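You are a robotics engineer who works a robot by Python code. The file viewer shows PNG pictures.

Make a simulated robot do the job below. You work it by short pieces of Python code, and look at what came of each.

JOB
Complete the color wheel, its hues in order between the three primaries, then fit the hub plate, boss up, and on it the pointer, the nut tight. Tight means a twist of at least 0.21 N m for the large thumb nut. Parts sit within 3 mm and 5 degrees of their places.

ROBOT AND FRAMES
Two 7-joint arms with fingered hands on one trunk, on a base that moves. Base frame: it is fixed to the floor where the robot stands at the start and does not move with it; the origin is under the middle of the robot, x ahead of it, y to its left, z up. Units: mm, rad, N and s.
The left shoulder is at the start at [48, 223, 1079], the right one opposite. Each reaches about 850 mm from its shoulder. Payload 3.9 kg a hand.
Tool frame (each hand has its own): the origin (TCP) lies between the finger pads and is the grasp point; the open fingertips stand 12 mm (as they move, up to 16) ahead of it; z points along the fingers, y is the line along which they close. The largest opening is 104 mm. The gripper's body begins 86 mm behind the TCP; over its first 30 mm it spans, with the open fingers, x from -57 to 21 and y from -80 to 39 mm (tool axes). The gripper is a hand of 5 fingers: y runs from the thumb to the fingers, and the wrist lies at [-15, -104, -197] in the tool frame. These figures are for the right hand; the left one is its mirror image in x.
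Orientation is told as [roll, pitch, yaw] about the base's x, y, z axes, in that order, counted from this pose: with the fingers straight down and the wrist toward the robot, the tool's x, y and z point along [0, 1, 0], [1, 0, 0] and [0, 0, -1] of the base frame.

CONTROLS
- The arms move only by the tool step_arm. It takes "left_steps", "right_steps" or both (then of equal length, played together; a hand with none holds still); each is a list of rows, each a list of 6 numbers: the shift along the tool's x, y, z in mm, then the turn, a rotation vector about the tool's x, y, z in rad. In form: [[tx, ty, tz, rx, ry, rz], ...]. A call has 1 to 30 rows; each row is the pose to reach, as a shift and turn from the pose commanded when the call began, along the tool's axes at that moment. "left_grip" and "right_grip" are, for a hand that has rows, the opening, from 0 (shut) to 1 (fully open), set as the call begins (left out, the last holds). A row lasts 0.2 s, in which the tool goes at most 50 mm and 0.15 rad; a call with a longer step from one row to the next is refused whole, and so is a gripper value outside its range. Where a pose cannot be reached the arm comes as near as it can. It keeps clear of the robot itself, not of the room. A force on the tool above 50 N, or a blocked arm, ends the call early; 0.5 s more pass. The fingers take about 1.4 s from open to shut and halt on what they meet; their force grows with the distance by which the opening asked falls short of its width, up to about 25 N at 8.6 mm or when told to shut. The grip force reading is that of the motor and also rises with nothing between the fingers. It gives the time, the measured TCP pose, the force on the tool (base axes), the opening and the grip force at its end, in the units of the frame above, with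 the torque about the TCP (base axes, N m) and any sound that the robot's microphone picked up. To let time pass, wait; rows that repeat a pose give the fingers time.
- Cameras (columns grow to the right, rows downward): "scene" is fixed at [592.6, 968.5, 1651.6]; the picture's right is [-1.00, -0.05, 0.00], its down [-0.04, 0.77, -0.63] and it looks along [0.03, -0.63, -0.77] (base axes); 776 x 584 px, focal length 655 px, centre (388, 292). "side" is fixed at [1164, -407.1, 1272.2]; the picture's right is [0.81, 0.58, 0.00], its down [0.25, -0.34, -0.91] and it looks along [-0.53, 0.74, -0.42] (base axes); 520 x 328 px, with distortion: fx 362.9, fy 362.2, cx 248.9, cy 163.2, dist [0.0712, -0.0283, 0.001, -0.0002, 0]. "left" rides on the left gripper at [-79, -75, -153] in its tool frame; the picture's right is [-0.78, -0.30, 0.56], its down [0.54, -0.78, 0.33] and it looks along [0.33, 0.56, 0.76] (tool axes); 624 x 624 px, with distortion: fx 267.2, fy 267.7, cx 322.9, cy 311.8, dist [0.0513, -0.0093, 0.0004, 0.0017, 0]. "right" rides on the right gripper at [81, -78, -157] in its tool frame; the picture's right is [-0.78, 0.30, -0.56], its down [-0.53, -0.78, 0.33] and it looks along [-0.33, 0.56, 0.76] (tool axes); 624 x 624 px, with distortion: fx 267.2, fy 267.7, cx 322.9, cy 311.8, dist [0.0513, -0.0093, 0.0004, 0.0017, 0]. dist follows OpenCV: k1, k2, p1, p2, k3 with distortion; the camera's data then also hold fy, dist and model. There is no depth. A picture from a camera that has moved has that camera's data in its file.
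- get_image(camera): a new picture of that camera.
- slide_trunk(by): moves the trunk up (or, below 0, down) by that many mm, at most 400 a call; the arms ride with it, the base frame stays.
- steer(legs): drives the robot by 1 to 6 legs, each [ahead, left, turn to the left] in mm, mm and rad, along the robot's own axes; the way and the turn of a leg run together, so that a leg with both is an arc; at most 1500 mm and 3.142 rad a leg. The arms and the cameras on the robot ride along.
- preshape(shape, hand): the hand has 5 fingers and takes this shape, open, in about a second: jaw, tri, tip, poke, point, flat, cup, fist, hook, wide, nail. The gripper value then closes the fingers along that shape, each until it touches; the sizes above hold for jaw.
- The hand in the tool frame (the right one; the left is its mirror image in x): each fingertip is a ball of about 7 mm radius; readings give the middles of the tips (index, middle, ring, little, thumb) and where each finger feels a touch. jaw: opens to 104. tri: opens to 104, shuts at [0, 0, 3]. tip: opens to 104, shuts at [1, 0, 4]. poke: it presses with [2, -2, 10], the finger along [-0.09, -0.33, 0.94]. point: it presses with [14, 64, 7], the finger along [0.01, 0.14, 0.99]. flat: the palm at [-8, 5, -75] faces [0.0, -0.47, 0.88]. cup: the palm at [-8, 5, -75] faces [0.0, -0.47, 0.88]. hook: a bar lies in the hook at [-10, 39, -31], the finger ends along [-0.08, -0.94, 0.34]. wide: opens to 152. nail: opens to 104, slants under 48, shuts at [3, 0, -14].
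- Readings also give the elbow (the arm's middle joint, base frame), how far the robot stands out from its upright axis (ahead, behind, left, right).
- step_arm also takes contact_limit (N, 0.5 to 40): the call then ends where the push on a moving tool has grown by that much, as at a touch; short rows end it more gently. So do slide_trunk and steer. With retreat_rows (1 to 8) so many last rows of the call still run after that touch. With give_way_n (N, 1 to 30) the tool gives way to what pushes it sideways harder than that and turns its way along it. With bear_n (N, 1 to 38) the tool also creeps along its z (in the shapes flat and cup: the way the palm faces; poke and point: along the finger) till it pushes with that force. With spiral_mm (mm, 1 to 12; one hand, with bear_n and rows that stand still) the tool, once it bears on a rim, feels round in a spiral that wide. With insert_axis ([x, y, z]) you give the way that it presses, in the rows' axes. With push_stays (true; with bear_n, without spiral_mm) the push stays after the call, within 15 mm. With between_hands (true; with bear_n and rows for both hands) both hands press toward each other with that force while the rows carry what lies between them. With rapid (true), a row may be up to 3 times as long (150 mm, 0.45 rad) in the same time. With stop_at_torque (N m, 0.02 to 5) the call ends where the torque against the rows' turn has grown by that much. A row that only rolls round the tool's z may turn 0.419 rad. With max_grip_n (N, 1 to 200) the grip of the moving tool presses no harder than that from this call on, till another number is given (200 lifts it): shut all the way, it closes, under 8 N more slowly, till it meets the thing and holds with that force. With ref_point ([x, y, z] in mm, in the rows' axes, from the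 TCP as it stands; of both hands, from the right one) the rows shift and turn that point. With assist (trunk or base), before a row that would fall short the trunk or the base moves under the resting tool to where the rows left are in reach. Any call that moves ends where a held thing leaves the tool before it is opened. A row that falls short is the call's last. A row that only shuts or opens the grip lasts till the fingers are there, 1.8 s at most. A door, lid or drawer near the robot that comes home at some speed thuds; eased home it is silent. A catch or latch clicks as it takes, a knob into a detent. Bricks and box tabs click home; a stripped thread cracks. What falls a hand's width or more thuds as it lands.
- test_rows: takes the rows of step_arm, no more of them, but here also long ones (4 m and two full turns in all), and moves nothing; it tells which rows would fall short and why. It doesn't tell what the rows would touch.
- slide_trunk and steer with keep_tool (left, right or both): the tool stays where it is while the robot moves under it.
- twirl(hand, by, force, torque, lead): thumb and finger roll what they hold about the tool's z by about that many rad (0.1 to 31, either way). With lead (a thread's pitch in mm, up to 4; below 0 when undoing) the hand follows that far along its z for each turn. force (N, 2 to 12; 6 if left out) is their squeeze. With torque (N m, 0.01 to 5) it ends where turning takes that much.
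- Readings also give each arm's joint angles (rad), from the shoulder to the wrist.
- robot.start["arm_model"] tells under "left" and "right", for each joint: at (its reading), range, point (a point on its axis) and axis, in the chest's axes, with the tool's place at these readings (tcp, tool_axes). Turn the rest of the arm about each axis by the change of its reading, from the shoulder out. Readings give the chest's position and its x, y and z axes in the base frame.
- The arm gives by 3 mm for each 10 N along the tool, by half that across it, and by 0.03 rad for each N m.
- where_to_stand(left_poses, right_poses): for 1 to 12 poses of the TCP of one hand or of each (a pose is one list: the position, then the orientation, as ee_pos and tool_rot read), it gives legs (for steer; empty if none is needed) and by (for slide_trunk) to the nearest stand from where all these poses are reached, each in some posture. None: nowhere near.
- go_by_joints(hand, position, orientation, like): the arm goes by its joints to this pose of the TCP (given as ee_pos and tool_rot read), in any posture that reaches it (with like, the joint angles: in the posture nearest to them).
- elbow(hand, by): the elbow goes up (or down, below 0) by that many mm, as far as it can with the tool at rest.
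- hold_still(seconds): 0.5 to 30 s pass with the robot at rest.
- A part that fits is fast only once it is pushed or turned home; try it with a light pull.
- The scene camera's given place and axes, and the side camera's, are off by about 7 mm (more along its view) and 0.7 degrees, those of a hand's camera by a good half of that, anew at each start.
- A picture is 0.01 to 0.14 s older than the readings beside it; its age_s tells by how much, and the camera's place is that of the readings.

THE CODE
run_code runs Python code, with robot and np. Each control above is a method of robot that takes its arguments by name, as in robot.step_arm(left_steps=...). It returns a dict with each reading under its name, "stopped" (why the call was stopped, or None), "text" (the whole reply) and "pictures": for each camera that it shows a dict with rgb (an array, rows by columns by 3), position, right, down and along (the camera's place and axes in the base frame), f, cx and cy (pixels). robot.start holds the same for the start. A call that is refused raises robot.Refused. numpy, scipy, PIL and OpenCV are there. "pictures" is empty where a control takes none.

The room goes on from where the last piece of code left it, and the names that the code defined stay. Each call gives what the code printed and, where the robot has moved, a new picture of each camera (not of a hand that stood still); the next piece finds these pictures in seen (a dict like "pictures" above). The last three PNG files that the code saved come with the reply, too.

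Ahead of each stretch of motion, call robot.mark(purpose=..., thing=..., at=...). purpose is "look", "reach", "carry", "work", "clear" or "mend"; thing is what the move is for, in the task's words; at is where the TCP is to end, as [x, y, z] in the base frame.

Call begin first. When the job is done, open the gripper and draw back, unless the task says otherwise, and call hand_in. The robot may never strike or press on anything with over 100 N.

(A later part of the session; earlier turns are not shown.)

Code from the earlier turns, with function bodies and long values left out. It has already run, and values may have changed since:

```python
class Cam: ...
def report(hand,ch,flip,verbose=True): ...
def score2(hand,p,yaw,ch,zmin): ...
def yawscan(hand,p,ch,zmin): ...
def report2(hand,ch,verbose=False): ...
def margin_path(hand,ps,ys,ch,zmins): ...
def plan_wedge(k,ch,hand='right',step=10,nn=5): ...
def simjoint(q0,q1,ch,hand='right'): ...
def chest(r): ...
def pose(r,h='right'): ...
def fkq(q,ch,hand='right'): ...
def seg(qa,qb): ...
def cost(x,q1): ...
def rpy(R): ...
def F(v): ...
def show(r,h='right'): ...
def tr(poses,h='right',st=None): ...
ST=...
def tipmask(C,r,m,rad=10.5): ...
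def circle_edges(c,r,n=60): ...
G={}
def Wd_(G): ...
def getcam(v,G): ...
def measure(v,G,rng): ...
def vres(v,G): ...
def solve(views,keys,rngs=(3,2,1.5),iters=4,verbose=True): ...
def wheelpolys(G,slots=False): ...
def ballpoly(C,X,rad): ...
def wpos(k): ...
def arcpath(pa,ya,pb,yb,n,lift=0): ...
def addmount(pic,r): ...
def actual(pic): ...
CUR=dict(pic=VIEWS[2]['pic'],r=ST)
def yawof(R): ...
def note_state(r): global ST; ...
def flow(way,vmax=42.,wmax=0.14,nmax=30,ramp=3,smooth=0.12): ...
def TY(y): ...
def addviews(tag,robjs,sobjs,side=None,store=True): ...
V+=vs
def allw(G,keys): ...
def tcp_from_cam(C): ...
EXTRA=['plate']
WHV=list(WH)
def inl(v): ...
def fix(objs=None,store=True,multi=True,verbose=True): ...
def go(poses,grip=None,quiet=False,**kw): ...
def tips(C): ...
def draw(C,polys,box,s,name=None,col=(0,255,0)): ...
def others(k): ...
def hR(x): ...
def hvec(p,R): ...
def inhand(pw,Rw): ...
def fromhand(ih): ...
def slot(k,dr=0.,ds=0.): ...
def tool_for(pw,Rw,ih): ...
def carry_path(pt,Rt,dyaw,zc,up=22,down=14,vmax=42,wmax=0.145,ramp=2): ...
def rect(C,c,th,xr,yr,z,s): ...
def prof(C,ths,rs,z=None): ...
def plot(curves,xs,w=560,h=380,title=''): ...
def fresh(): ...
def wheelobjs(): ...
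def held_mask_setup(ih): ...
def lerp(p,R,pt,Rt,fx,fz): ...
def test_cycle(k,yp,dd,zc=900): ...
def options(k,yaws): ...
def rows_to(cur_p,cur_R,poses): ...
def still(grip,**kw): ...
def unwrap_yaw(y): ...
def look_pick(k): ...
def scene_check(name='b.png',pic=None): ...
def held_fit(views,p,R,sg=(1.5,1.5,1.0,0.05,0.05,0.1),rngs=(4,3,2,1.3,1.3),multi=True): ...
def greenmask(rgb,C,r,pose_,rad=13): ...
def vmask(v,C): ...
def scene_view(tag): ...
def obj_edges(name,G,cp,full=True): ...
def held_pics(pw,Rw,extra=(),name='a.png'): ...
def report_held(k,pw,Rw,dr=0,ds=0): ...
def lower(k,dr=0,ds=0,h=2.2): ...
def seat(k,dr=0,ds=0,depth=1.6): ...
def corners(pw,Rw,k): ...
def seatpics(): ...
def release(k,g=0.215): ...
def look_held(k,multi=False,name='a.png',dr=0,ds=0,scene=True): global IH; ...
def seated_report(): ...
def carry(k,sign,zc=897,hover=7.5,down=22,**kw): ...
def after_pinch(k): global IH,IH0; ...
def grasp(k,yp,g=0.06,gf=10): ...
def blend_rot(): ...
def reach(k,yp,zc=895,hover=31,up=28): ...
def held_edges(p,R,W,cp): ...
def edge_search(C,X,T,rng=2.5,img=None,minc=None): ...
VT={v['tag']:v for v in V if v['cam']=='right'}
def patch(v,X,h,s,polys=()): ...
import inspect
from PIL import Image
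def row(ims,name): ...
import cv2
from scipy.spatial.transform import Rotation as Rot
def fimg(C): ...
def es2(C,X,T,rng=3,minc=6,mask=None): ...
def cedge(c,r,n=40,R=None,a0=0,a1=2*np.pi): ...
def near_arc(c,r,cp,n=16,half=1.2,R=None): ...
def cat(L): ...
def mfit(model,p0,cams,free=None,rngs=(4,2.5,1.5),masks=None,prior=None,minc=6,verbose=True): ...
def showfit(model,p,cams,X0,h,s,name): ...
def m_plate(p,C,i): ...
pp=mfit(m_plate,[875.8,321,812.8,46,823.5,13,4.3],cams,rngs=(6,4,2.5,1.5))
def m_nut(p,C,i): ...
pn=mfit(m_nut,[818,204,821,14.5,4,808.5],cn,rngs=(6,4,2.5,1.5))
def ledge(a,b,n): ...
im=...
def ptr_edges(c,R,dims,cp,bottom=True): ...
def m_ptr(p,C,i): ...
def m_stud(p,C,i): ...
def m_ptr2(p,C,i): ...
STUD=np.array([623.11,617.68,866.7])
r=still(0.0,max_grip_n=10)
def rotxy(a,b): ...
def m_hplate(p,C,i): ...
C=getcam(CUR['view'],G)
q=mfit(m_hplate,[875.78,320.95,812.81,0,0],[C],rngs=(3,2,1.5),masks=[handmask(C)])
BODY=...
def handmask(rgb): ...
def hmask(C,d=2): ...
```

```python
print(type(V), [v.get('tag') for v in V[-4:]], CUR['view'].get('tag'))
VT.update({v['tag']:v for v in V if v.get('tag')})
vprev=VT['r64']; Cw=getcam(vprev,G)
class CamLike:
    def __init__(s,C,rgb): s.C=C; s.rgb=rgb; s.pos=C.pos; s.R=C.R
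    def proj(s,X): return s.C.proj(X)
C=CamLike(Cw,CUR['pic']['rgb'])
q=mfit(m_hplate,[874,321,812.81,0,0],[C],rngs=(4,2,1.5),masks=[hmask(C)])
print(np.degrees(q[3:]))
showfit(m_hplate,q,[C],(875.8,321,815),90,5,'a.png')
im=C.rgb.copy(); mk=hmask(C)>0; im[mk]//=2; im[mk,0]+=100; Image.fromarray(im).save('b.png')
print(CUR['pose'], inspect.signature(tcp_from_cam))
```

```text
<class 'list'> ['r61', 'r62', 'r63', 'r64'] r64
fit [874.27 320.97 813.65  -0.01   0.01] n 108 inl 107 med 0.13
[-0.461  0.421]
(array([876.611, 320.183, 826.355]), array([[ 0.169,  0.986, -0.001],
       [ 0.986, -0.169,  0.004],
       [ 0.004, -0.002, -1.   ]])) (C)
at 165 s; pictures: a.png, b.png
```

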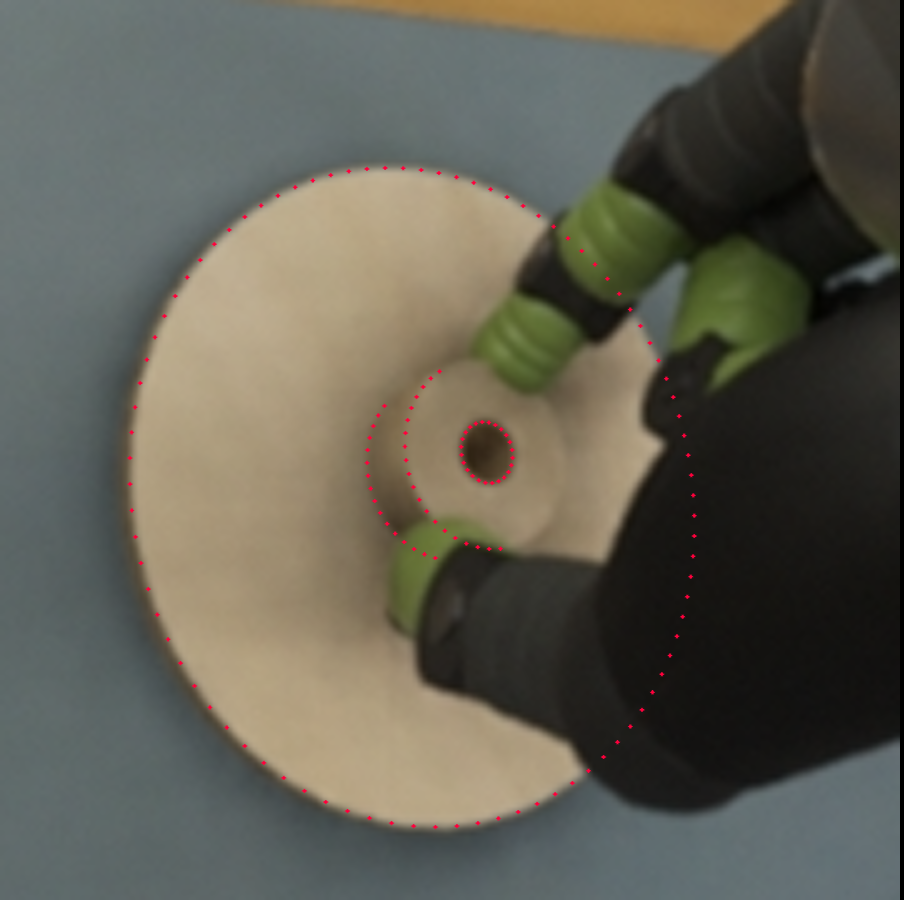

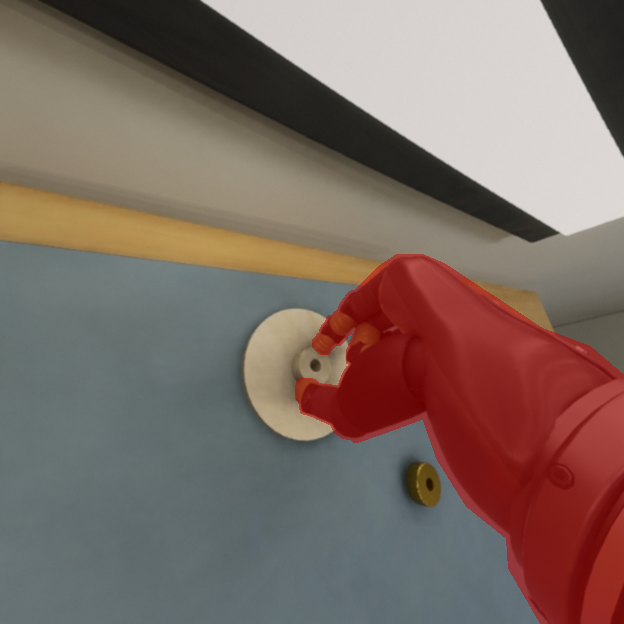

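```python
_hm0=handmask
HELDM=[None]
def handmask(rgb):
    m=_hm0(rgb)
    return m if HELDM[0] is None else (m|HELDM[0])
def hmask(C,d=2): return cv2.dilate(_hm0(C.rgb),np.ones((2*d+1,2*d+1),np.uint8))
def set_held(C,X,d=3):
    m=np.zeros(C.rgb.shape[:2],np.uint8); cv2.fillConvexPoly(m,cv2.convexHull(np.round(C.proj(X)).astype(np.int32)),1)
    HELDM[0]=cv2.dilate(m,np.ones((2*d+1,2*d+1),np.uint8))
p0,R0=CUR['pose']
IH=(R0.T@(q[:3]-p0), R0.T@rotxy(q[3],q[4])[:,2])    # disc-top centre and axis in the hand
print(IH)
set_held(C,np.vstack([cedge(q[:3],46.5,40)[0],cedge(q[:3]-[0,0,4],46.5,40)[0]]))
def level_R(yaw,ax):
    R=TY(yaw); a=R@ax; v=np.cross(a,[0,0,1.]); return Rot.from_rotvec(v).as_matrix()@R
yw=np.radians(15); Rt=level_R(yw,IH[1])
pt=np.array([STUD[0],STUD[1],STUD[2]+4+9])-Rt@IH[0]
P=carry_path(pt,Rt,yw-yawof(R0),912,up=22,down=12,vmax=38)
for p,R in P: print(np.round(p,0),round(np.degrees(yawof(R))),round(np.linalg.norm(p[:2]-STUD[:2])))
t=tr(P); print(t)
if 'every row is in reach' in str(t):
    robot.mark(purpose='carry',thing='hub plate',at=F(pt))
    r=go(P)
    print(ST['right_fingertips'],ST.get('right_touch'))
    WHV_ALL=list(WHV)
    for k in ('hubc','stud'):
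        if k in WHV: WHV.remove(k)
    fix(wheelobjs())
    C=getcam(CUR['view'],G); p0,R0=CUR['pose']; a=R0@IH[1]
    q=mfit(m_hplate,np.r_[p0+R0@IH[0],-a[1],a[0]],[C],rngs=(4,2,1.5),masks=[hmask(C)])
    print('tilt',np.degrees(q[3:]),'off',q[:3]-STUD)
    showfit(m_hplate,q,[C],q[:3],120,4,'a.png')
```

```text
(array([ 0.332, -2.414, 12.715]), array([ 0.013,  0.004, -1.   ]))
[876. 321. 840.] -10 390
[865. 334. 862.] -9 373
[847. 355. 883.] -7 346
[828. 378. 900.] -5 315
[806. 404. 908.] -3 281
[784. 430. 912.] -1 247
[761. 457. 912.] 2 212
[738. 484. 912.] 4 177
[716. 511. 912.] 6 142
[693. 537. 910.] 8 107
[671. 564. 908.] 11 72
[648. 591. 906.] 13 37
[630. 612. 903.] 15 9
[626. 618. 892.] 15 2
every row is in reach
stopped: None | t 169.3 pos [627.2, 618.5, 890.9] rot [0.011, 0.003, 0.258] F [0.1, 0.3, 0.9] M [-0.01, -0.03, -0.04] gap 17.2 ff 9.9
   q [1.881, 0.564, -1.824, 1.574, 1.077, -1.429, 1.655] elbow [580.5, 277.7, 1133.0] chest [82.8, 297.8, 1087.6]
   >> right_touch: [[0.7, 9.9, 4.3], -, -, -, [0.0, -13.8, 3.1]]
   >> right joints allow a turn about the tool's z of: [1.571, -2.618]
[[0.8, 14.4, 4.1], [-8.1, -1.5, -58.1], [-24.9, -4.7, -65.0], [-36.8, -5.7, -71.6], [0.4, -20.7, 2.3]] [[0.7, 9.9, 4.3], None, None, None, [0.0, -13.8, 3.1]]
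fix r66 [-0.51   0.571 -0.135  0.    -0.002  0.004] tcp [626.98 618.41 891.39] [0.013 0.001 0.257] {'s_redor': (6, 6), 's_magenta': (34, 38), 's_lime': (24, 47), 's_green': (30, 48), 's_teal': (36, 46), 's_violet': (40, 44), 's_indigo': (24, 45), 'prim0': (9, 10), 'prim1': (6, 10), 'prim2': (22, 26), 'rimo': (43, 54), 'rimi': (23, 31)}
fit [624.52 619.1  878.71  -0.     0.02] n 92 inl 85 med 0.14
tilt [-0.24   1.128] off [ 1.415  1.417 12.008]
at 169 s; pictures: scene, right, side, a.png
```

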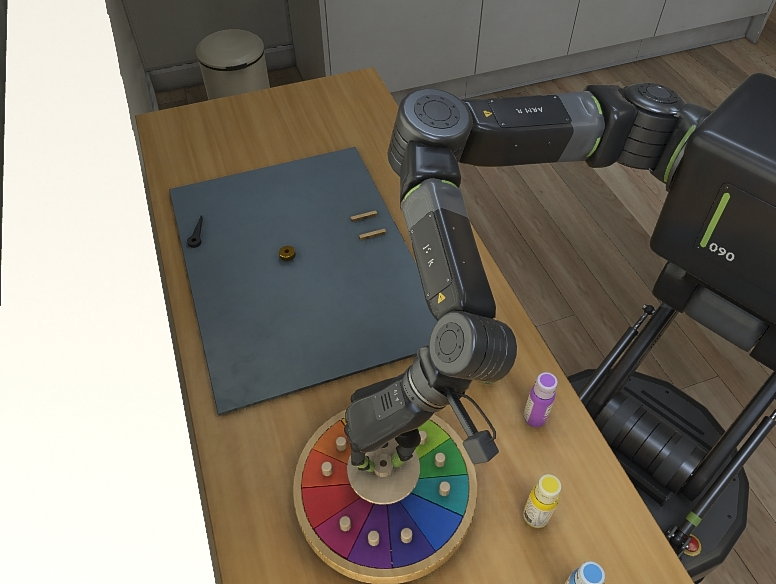

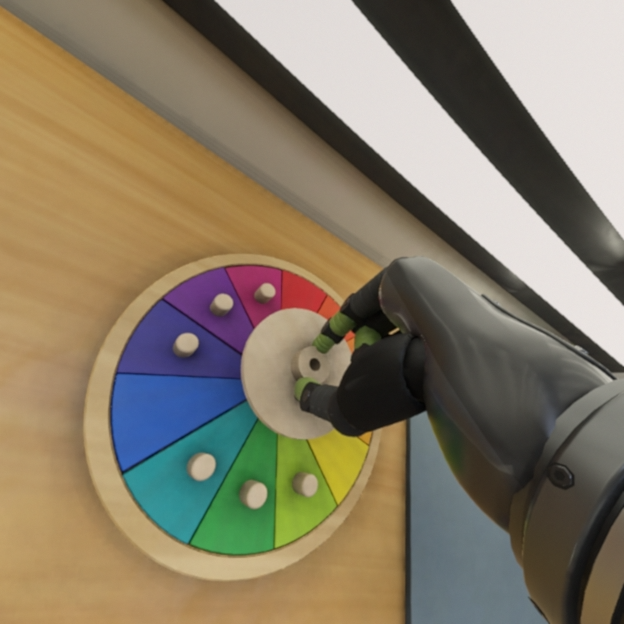

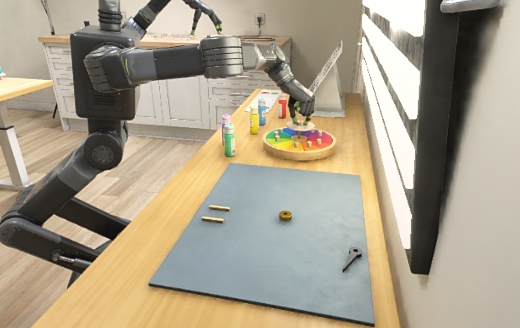

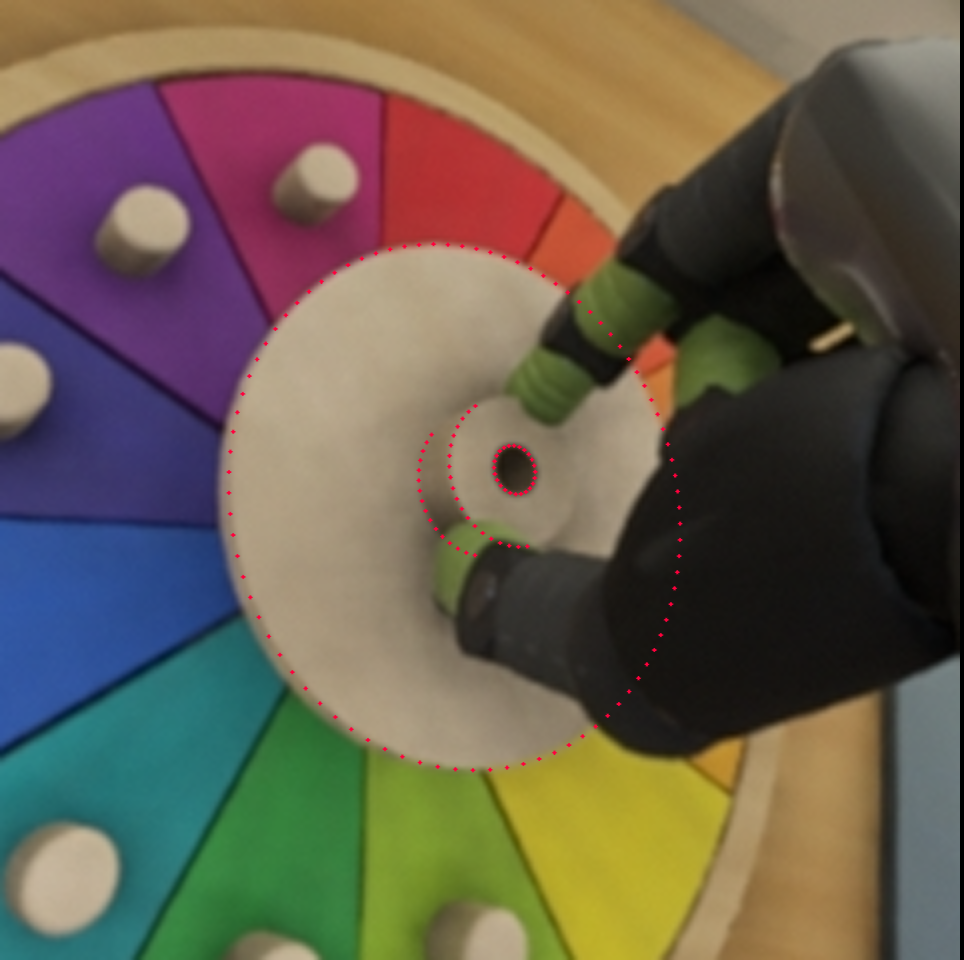

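```python
def meas_plate(save='a.png'):
    global q,IH
    fix(wheelobjs(),verbose=False)
    C=getcam(CUR['view'],G); p0,R0=CUR['pose']; a=R0@IH[1]
    q=mfit(m_hplate,np.r_[p0+R0@IH[0],-a[1],a[0]],[C],rngs=(3,1.5,1.2),masks=[hmask(C)])
    ax=rotxy(q[3],q[4])[:,2]
    IH=(R0.T@(q[:3]-p0),R0.T@ax)
    print('tcp',np.round(p0,2),'tilt',np.round(np.degrees(q[3:]),2),'bottom centre - stud top',np.round(q[:3]-4*ax-STUD,2),'IH',np.round(IH[0],2),np.round(IH[1],3))
    showfit(m_hplate,q,[C],q[:3],100,4,save)
p0,R0=CUR['pose']
IH=(R0.T@(q[:3]-p0), R0.T@rotxy(q[3],q[4])[:,2])
Rt=level_R(yawof(R0),IH[1])
pt=np.array([STUD[0],STUD[1],STUD[2]+4+1.8])-Rt@IH[0]
robot.mark(purpose='carry',thing='hub plate',at=F(pt))
r=go(lerp(p0,R0,pt,Rt,[0.7,1],[0.55,1]),contact_limit=2.5)
meas_plate()
```

```text
stopped: None | t 170.2 pos [625.6, 618.2, 886.6] rot [0.013, -0.021, 0.259] F [-0.4, 0.6, 0.6] M [0.01, 0.01, 0.01] gap 17.2 ff 10.2
   q [1.873, 0.569, -1.834, 1.604, 1.042, -1.429, 1.689] elbow [585.0, 279.0, 1131.8] chest [82.8, 297.8, 1087.6]
   >> right_touch: [[1.3, 10.2, 3.8], -, -, -, [-0.3, -14.1, 2.9]]
   >> right joints allow a turn about the tool's z of: [1.745, -2.793]
fit [622.8  617.17 872.32   0.    -0.  ] n 89 inl 86 med 0.12
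tcp [624.95 616.41 885.1 ] tilt [ 0.26 -0.12] bottom centre - stud top [-0.3  -0.5   1.62] IH [ 1.09 -2.17 12.75] [ 0.011  0.019 -1.   ]
at 170 s; pictures: scene, right, side, a.png
```

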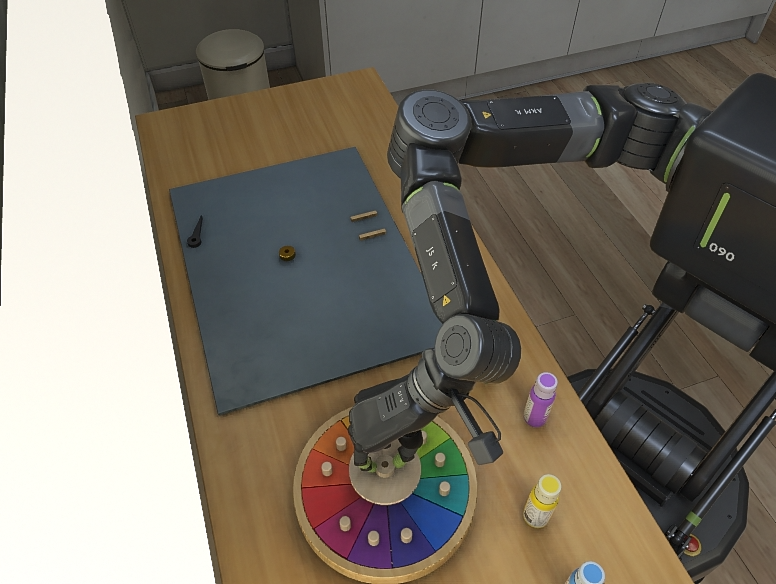

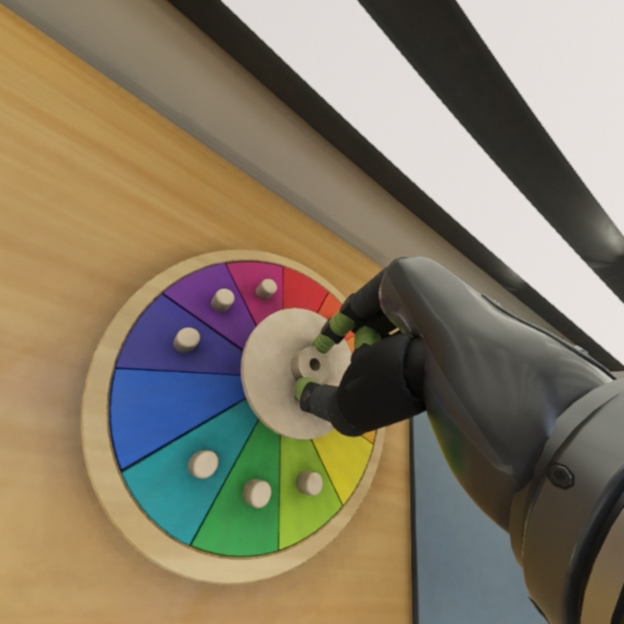

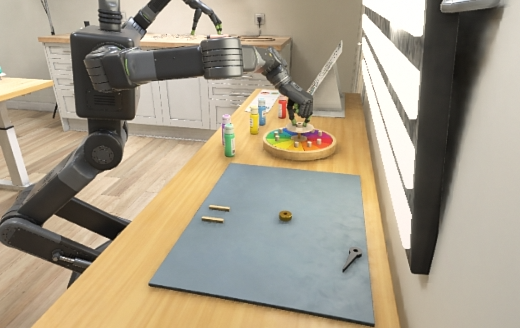

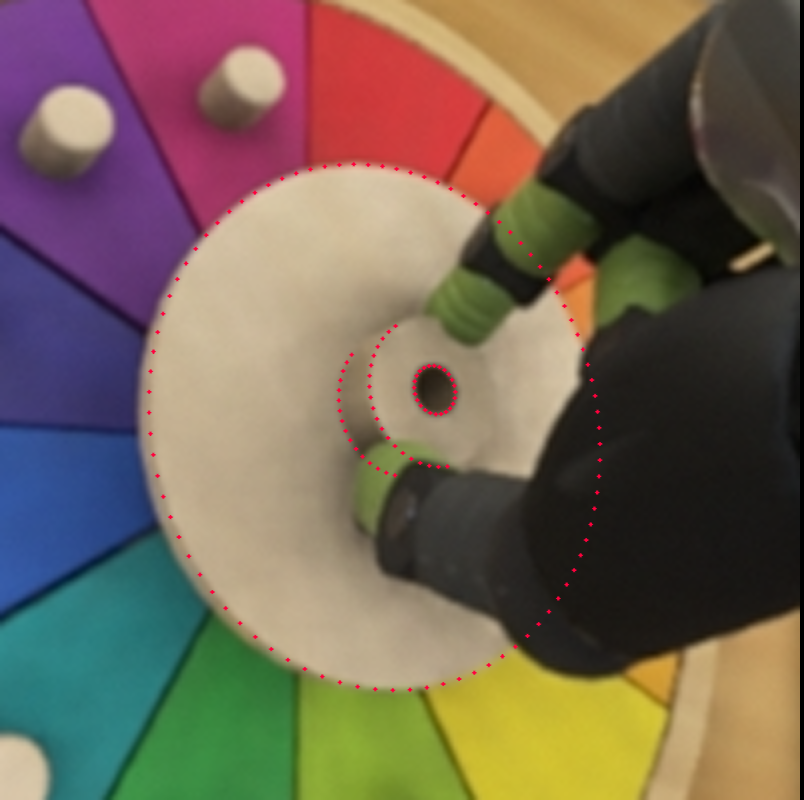

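```python
p0,R0=CUR['pose']
ax=R0@IH[1]; off=q[:3]-4*ax-STUD
pa=p0-np.array([off[0],off[1],0])
zs=[0.6,1.8,3.5,7,12,17,22,27,32,35.5,37.5,38.8]
P=[(pa-np.array([0,0,z]),R0) for z in zs]
robot.mark(purpose='carry',thing='hub plate',at=F(P[-1][0]))
r=go(P,contact_limit=3)
meas_plate()
```

```text
stopped: stopped in row 12 (right hand): the force on the tool changed by as much as was asked; the commanded pose now lies on the row's line, as far along as the tool got | t 173.3 pos [626.6, 617.0, 851.0] rot [0.013, -0.021, 0.259] F [0.0, -1.4, 1.1] M [-0.03, -0.02, 0.0] gap 17.3 ff 10.0
   q [1.812, 0.559, -1.869, 1.59, 0.988, -1.379, 1.733] elbow [583.3, 280.9, 1114.7] chest [81.5, 297.6, 1090.1]
   >> right_touch: [[1.0, 10.7, 4.6], -, -, -, [-0.1, -14.3, 3.7]]
   >> right joints allow a turn about the tool's z of: [1.745, -2.618]
   >> stopped in row 12 (right hand): the force on the tool changed by as much as was asked; the commanded pose now lies on the row's line, as far along as the tool got
fit [623.82 617.2  836.72  -0.01   0.  ] n 104 inl 98 med 0.14
tcp [625.77 616.87 849.49] tilt [-0.46  0.12] bottom centre - stud top [  0.7   -0.51 -33.98] IH [ 0.74 -2.05 12.74] [ 0.014  0.023 -1.   ]
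at 173 s; pictures: scene, right, side, a.png
```

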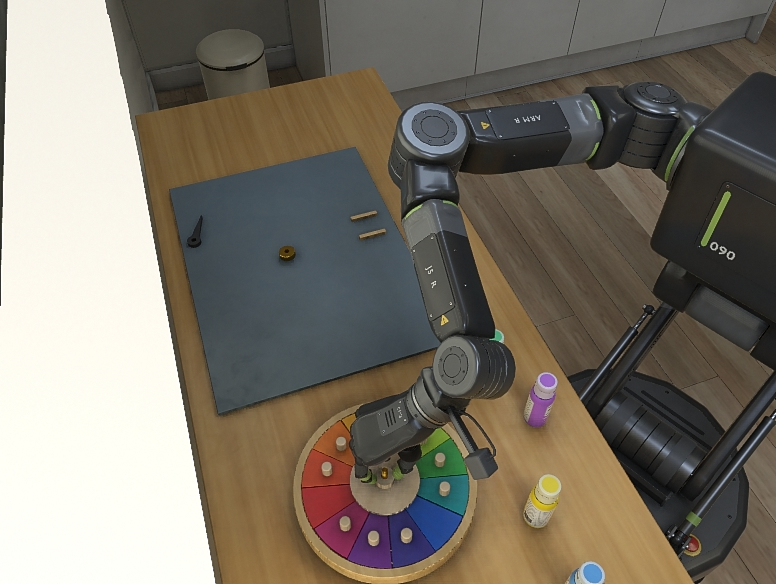

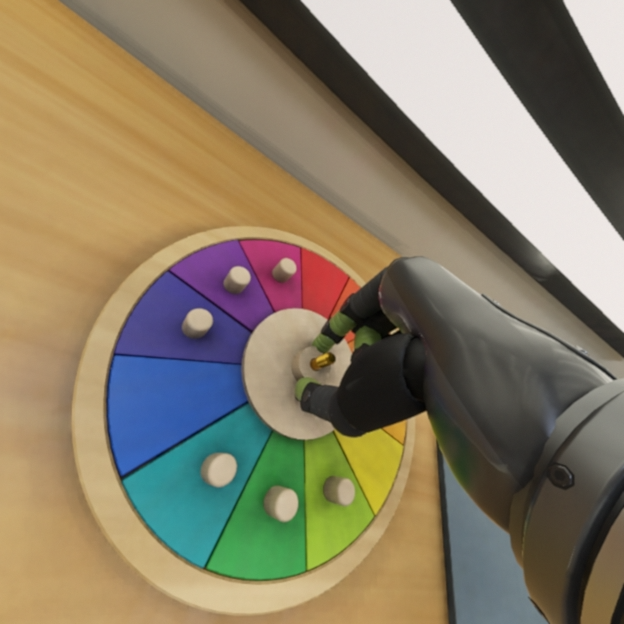

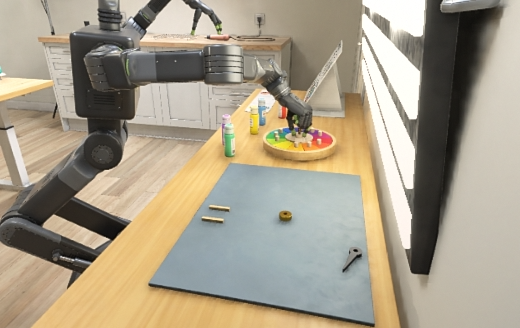

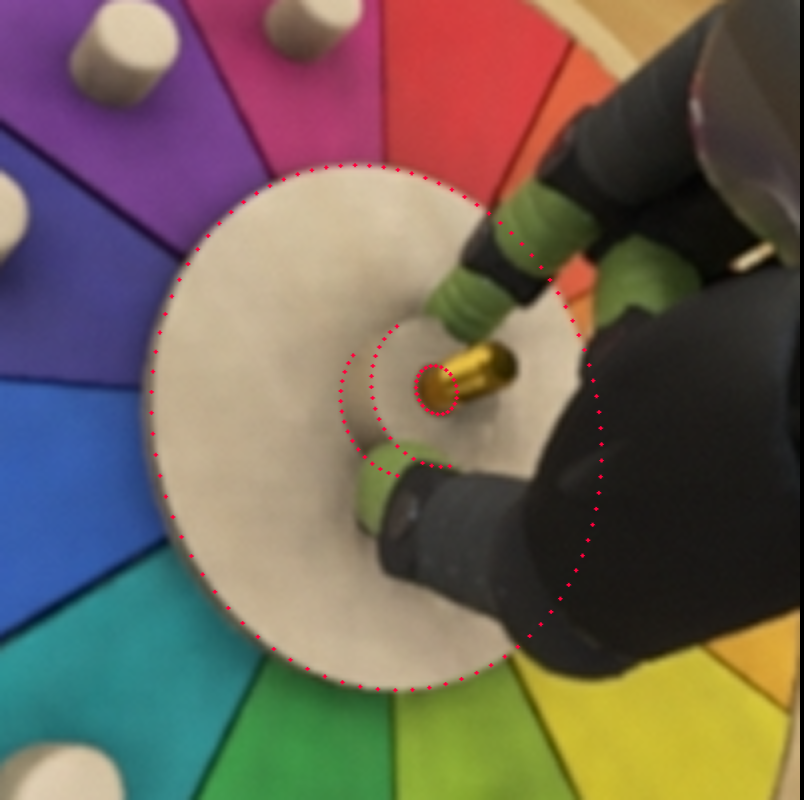

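```python
p0,R0=CUR['pose']
robot.mark(purpose='clear',thing='hub plate',at=F(p0))
r=still(0.34); show(r)
HELDM[0]=None
fix(wheelobjs(),verbose=False)
C=getcam(CUR['view'],G)
q=mfit(m_hplate,q,[C],rngs=(3,1.5,1.2),masks=[hmask(C)]); print('plate',np.round(q[:3],2),np.degrees(q[3:]))
PLS=q.copy()
showfit(m_hplate,q,[C],q[:3],100,4,'a.png')
blend_rot(); p0,R0=CUR['pose']
yw=0.0; Rt=TY(yw)
PG=np.array([991.97,179.12-18,812.5])
pt=PG+np.array([-40,-3,62.])
P=carry_path(pt,Rt,yw-yawof(R0),915,up=46,down=8)
for p,R in P: print(np.round(p,0),round(np.degrees(yawof(R))),round(np.linalg.norm(p[:2]-STUD[:2])))
t=tr(P); print(t)
print(tr(P+[(PG+[0,-3,10],Rt),(PG+[0,-3,-8],Rt)]))
```

```text
stopped: None | t 174.8 pos [626.7, 617.1, 851.0] rot [0.013, -0.021, 0.259] F [0.0, 1.0, -0.2] M [0.0, -0.02, 0.05] gap 41.0 ff 0.0
   q [1.812, 0.559, -1.869, 1.59, 0.988, -1.379, 1.733] elbow [583.3, 280.9, 1114.7] chest [81.5, 297.7, 1090.2]
   >> left_mean force: [0.1, 0.05, 0.03]
   >> right_mean force: [0.02, -0.18, 0.8]
   >> right_touch: [-, -, -, -, [3.5, -35.0, 12.6]]
   >> right joints allow a turn about the tool's z of: [1.745, -2.618]
fit [623.86 617.22 836.41  -0.    -0.  ] n 110 inl 105 med 0.13
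plate [623.86 617.22 836.41] [-0.173 -0.055]
[626. 617. 865.] 15 3
[630. 611. 895.] 15 10
[653. 579. 902.] 14 49
[675. 547. 908.] 13 88
[698. 515. 911.] 12 127
[721. 483. 914.] 11 167
[744. 450. 915.] 9 207
[767. 418. 915.] 8 247
[790. 385. 915.] 7 286
[813. 353. 915.] 6 326
[837. 321. 915.] 5 366
[859. 288. 913.] 4 405
[882. 256. 910.] 3 445
[905. 224. 904.] 2 484
[927. 193. 894.] 1 523
[945. 168. 885.] 0 553
[952. 158. 874.] 0 565
every row is in reach
every row is in reach
at 175 s; pictures: scene, right, side, a.png
```

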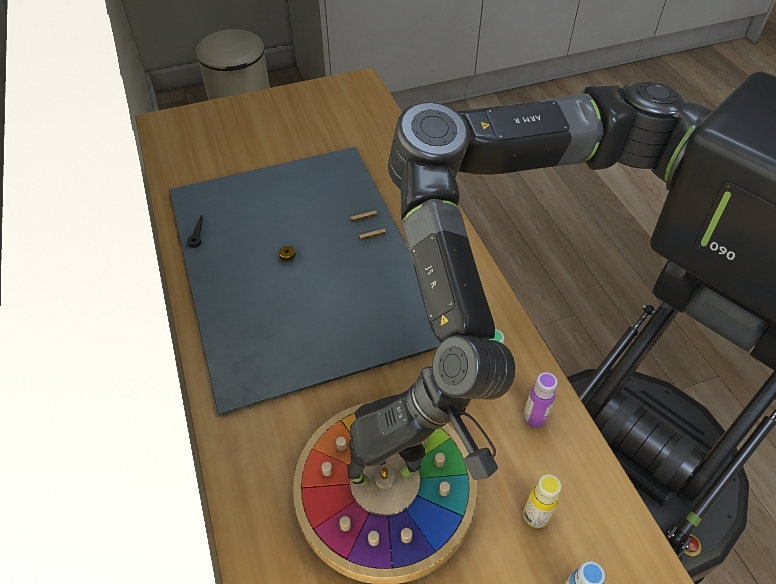

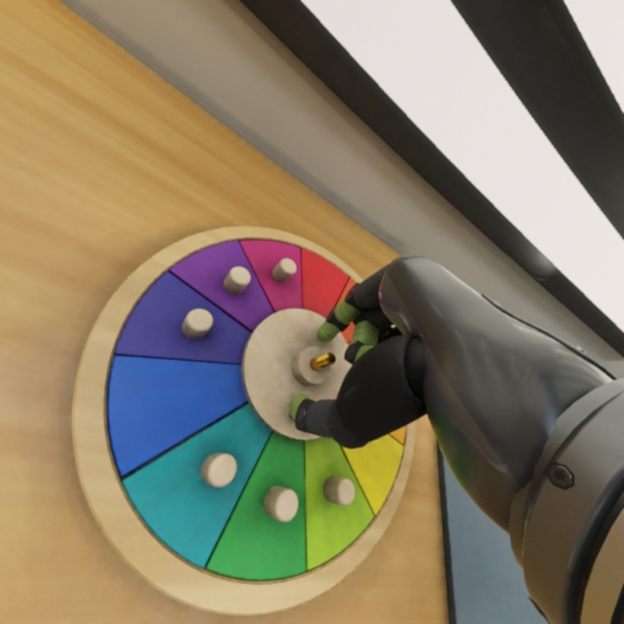

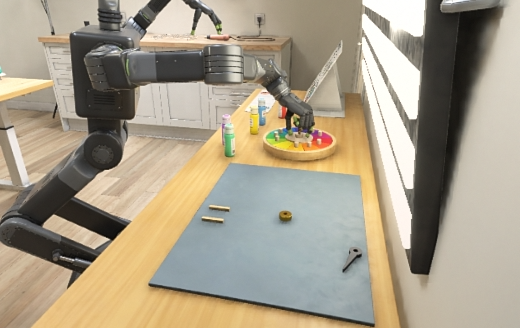

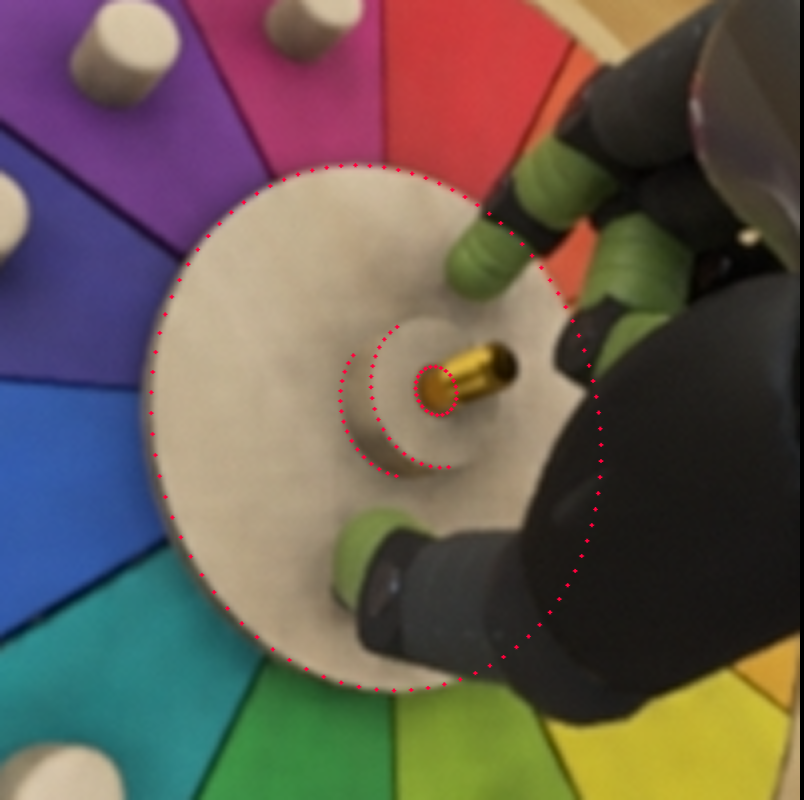

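```python
robot.mark(purpose='reach',thing='pointer',at=F(pt))
r=go(P,grip=0.5)
r=robot.preshape(shape='nail',hand='right'); note_state(r); show(r)
print(ST['right_fingertips'],ST['right_finger_gap'])
print(CUR['pose'])
Image.fromarray(cv2.resize(CUR['pic']['rgb'],None,fx=2,fy=2,interpolation=cv2.INTER_CUBIC)).save('a.png')
scene_check()
```

```text
stopped: None | t 179.4 pos [950.6, 157.3, 874.2] rot [0.005, -0.005, -0.001] F [0.0, -0.8, -0.7] M [-0.03, 0.0, 0.01] gap 52.5 ff 0.1
   q [1.85, 1.363, -1.854, 1.004, 1.318, -0.915, 0.6] elbow [566.5, 24.5, 1096.2] chest [82.3, 294.0, 1092.4]
   >> right joints allow a turn about the tool's z of: [1.222, -0.873]
stopped: None | t 180.3 pos [950.5, 157.5, 874.1] rot [0.005, -0.004, -0.001] F [0.0, -0.5, 0.2] M [-0.03, 0.03, -0.01] gap 97.3 ff 0.1
   q [1.85, 1.363, -1.854, 1.004, 1.319, -0.915, 0.6] elbow [566.5, 24.5, 1096.2] chest [82.4, 294.0, 1092.4]
[[0.0, 56.7, 1.7], [-8.6, -4.5, -47.1], [-24.9, -6.8, -54.6], [-36.8, -7.4, -61.9], [0.4, -59.3, 2.0]] 97.3
(array([951.97, 158.12, 874.5 ]), array([[ 0.,  1.,  0.],
       [ 1.,  0.,  0.],
       [ 0.,  0., -1.]]))
wheel shift [-0.105  0.043  0.     0.004] {'prim0': (22, 22), 'prim1': (11, 23), 'prim2': (22, 24), 'rimo': (59, 72), 'rimi': (30, 48)}
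   redor [ 1.16 -0.8 ] -0.5 (47, 51)
   orange [ 1.4 -0. ] 0.6 (44, 49)
   magenta [ 0.62 -0.12] 0.2 (39, 50)
   lime [0.72 0.74] 0.14 (28, 50)
   amber [-0.17 -0.33] -1.14 (39, 47)
   green [0.58 0.86] 1.32 (39, 52)
   teal [1.12 0.67] -0.04 (52, 52)
   violet [ 1.07 -0.07] -0.72 (42, 50)
   indigo [0.75 0.9 ] -0.32 (41, 50)
at 183 s; pictures: scene, right, side, a.png, b.png
```

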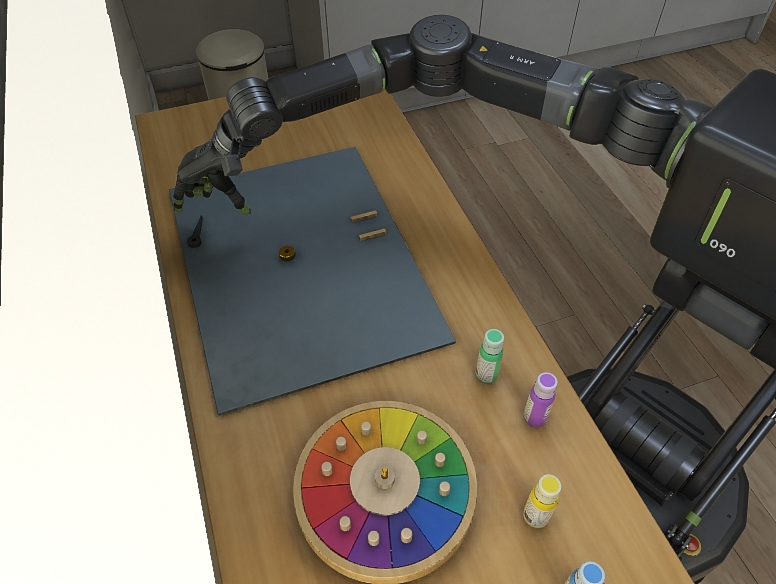

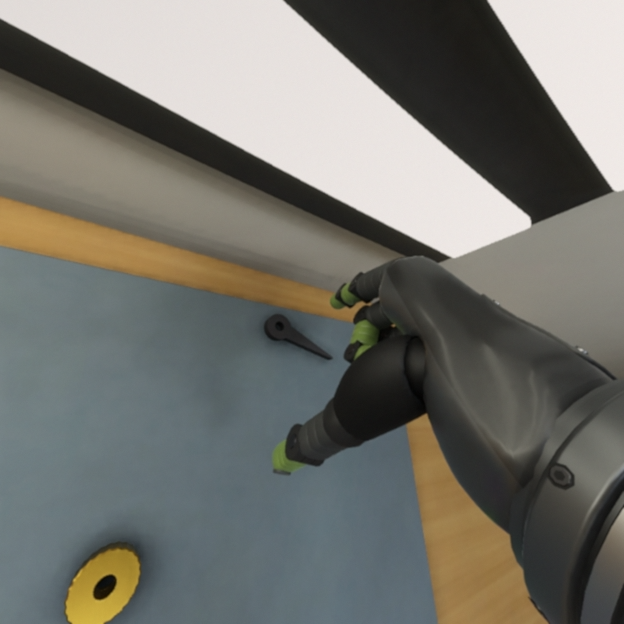

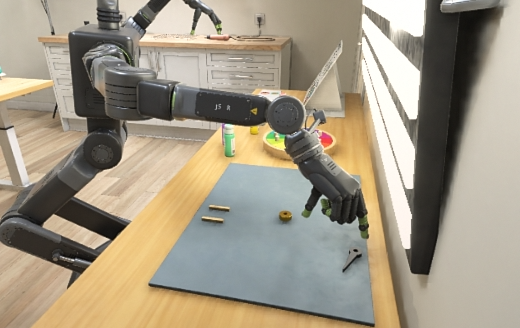

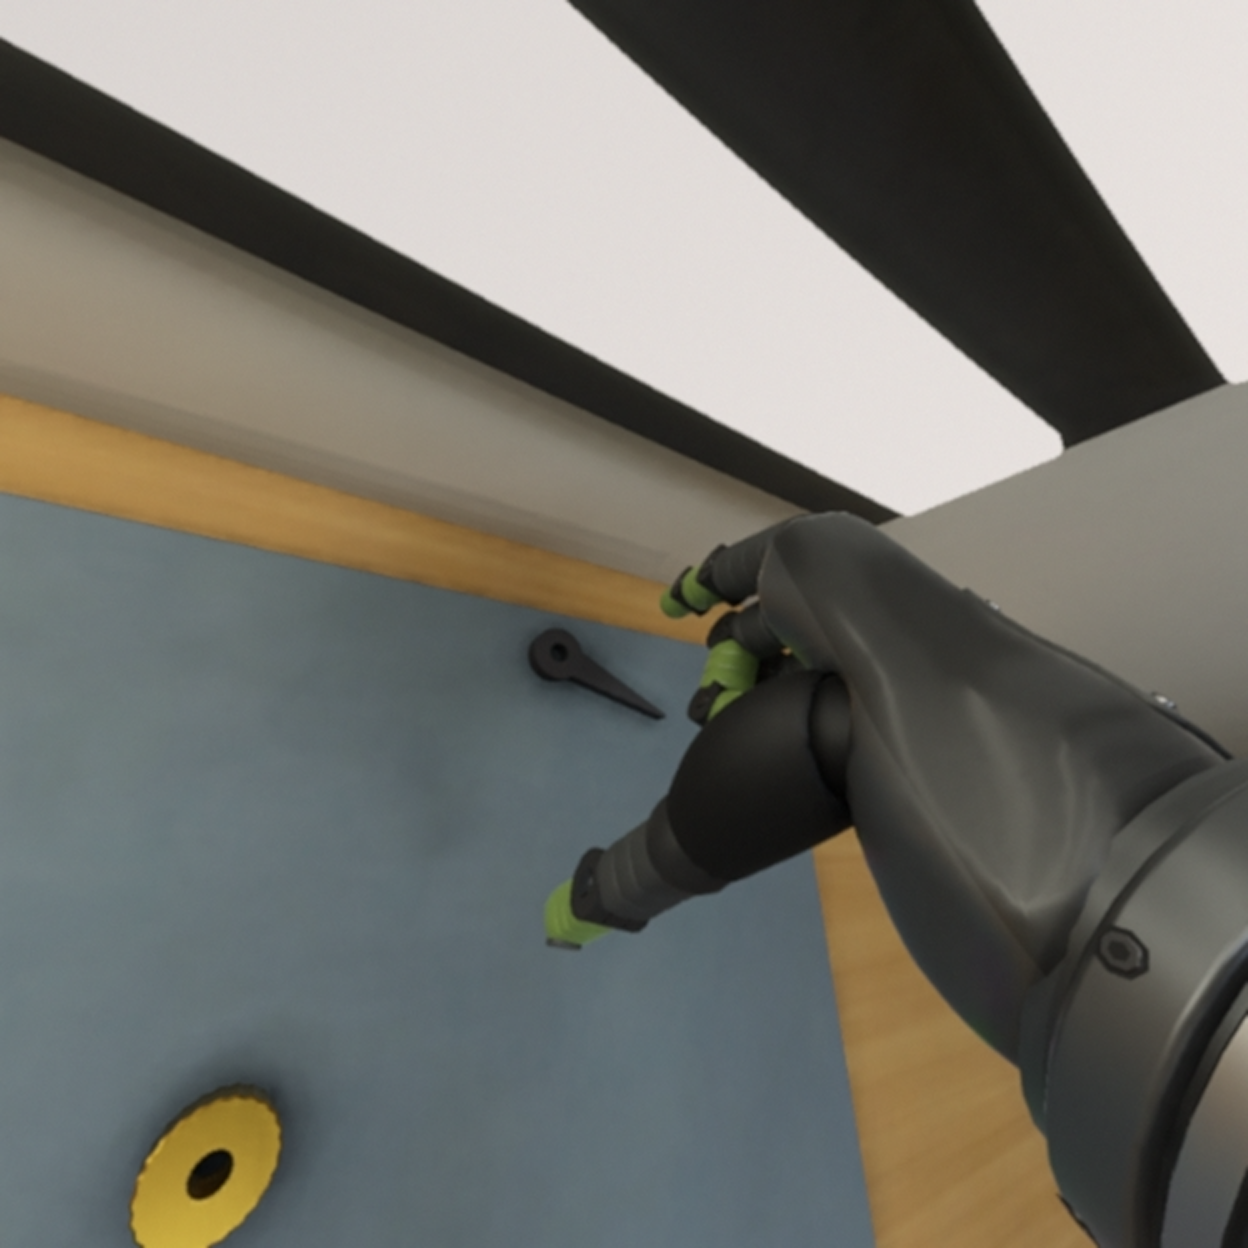

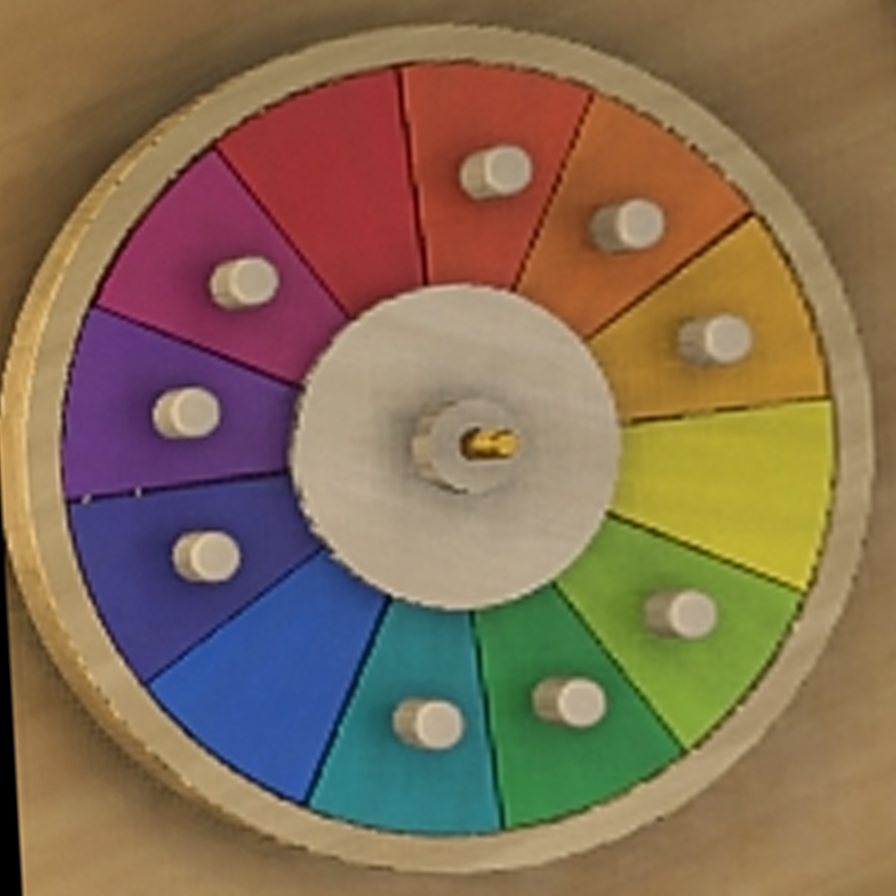

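```python
def nowcam():
    C=Cam(CUR['pic'],G['cam_right']); CUR['pose']=tcp_from_cam(C); return C
C=nowcam(); print(np.round(CUR['pose'][0],2),np.round(rpy(CUR['pose'][1]),4))
PTD=np.array([991.97,179.12,812.5,-1.57,12.15,4.54,64.5,6.3,1.38,3.8])
q=mfit(m_ptr2,PTD,[C],free=[0,1,3],rngs=(4,2,1.2),minc=4)
q2=mfit(m_ptr2,q,[C],free=[0,1,2,3],rngs=(1.5,1.2),minc=4)
qn=mfit(m_nut,pn,[C],free=[0,1],rngs=(8,4,2),minc=4)
qn2=mfit(m_nut,qn,[C],free=[0,1,2,5],rngs=(2,1.5),minc=4)
row(showfit(m_ptr2,q,[C],(992,155,812),50,8,None)+showfit(m_nut,qn,[C],(819,203,815),50,8,None),'a.png')
```

```text
[950.24 158.18 873.42] [ 0.003 -0.003 -0.001]
fit [991.42 177.25 812.5   -1.56  12.15   4.54  64.5    6.3    1.38   3.8 ] n 77 inl 68 med 0.16
fit [992.22 176.89 811.04  -1.56  12.15   4.54  64.5    6.3    1.38   3.8 ] n 77 inl 67 med 0.16
fit [818.33 202.36 822.07  13.51   4.05 810.2 ] n 69 inl 45 med 0.38
fit [818.27 202.33 822.12  13.51   4.05 809.06] n 67 inl 52 med 0.3
at 183 s; pictures: a.png
```

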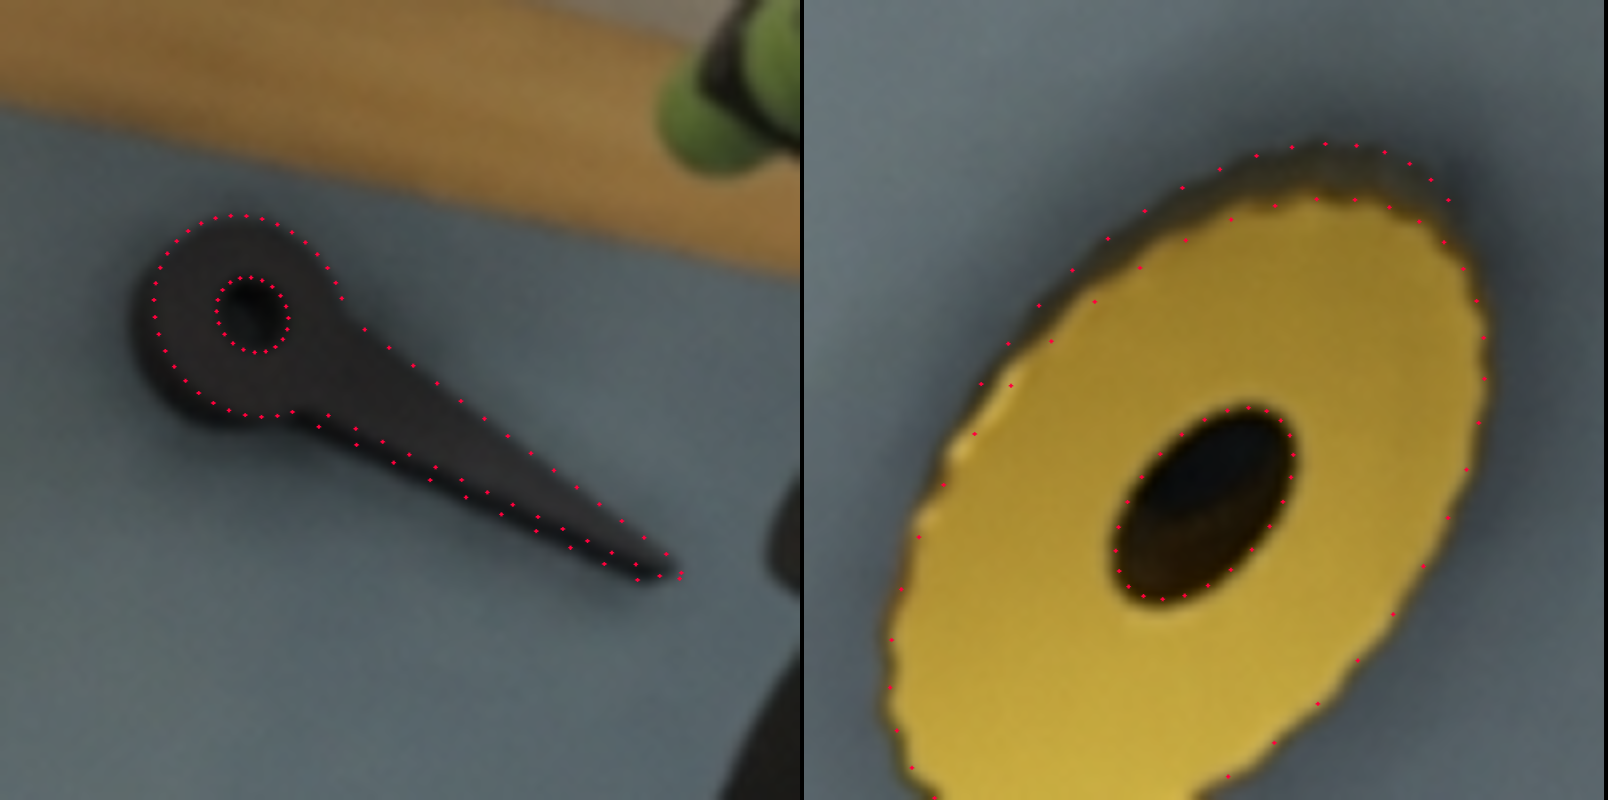

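```python
p0,R0=CUR['pose']
yw=q[3]+np.pi/2; Rt=TY(yw)
PG=np.array([q[0],q[1],0])+18*np.array([np.cos(q[3]),np.sin(q[3]),0])
pt=PG-Rt@np.array([2.0,-0.5,0])+[0,0,826.]
robot.mark(purpose='reach',thing='pointer',at=F(pt))
r=go(lerp(p0,R0,pt,Rt,[0.15,0.42,0.68,0.88,0.98,1],[0.08,0.25,0.47,0.7,0.9,1]),grip=0.21)
print(ST['right_fingertips'],ST['right_finger_gap'],ST.get('right_touch'))
C=nowcam(); p0,R0=CUR['pose']; print(np.round(p0,2),np.round(rpy(R0),4))
q=mfit(m_ptr2,q,[C],free=[0,1,3],rngs=(4,2,1.2),minc=4,masks=[hmask(C)*0])
print('ring in hand',R0.T@(q[:3]-p0))
row(showfit(m_ptr2,q,[C],(992,160,815),60,8,None),'a.png')
```

```text
stopped: None | t 185.1 pos [990.6, 156.3, 826.1] rot [0.003, 0.001, 0.009] F [-0.4, -0.7, 0.1] M [-0.01, 0.01, -0.03] gap 27.2 ff 0.0
   q [1.618, 1.148, -1.789, 0.562, 1.609, -0.77, 0.318] elbow [590.4, 90.2, 1072.9] chest [82.6, 294.3, 1092.4]
   >> right joints allow a turn about the tool's z of: [0.698, -0.175]
[[2.2, 19.2, -13.2], [-8.6, -4.5, -47.1], [-24.9, -6.9, -56.7], [-35.9, -8.1, -62.0], [2.4, -22.6, -14.4]] 27.2 None
[991.94 157.43 826.39] [0.004 0.001 0.007]
fit [992.42 176.9  812.5   -1.56  12.15   4.54  64.5    6.3    1.38   3.8 ] n 68 inl 63 med 0.21
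ring in hand [19.4    0.646 13.966]
at 185 s; pictures: scene, right, side, a.png
```

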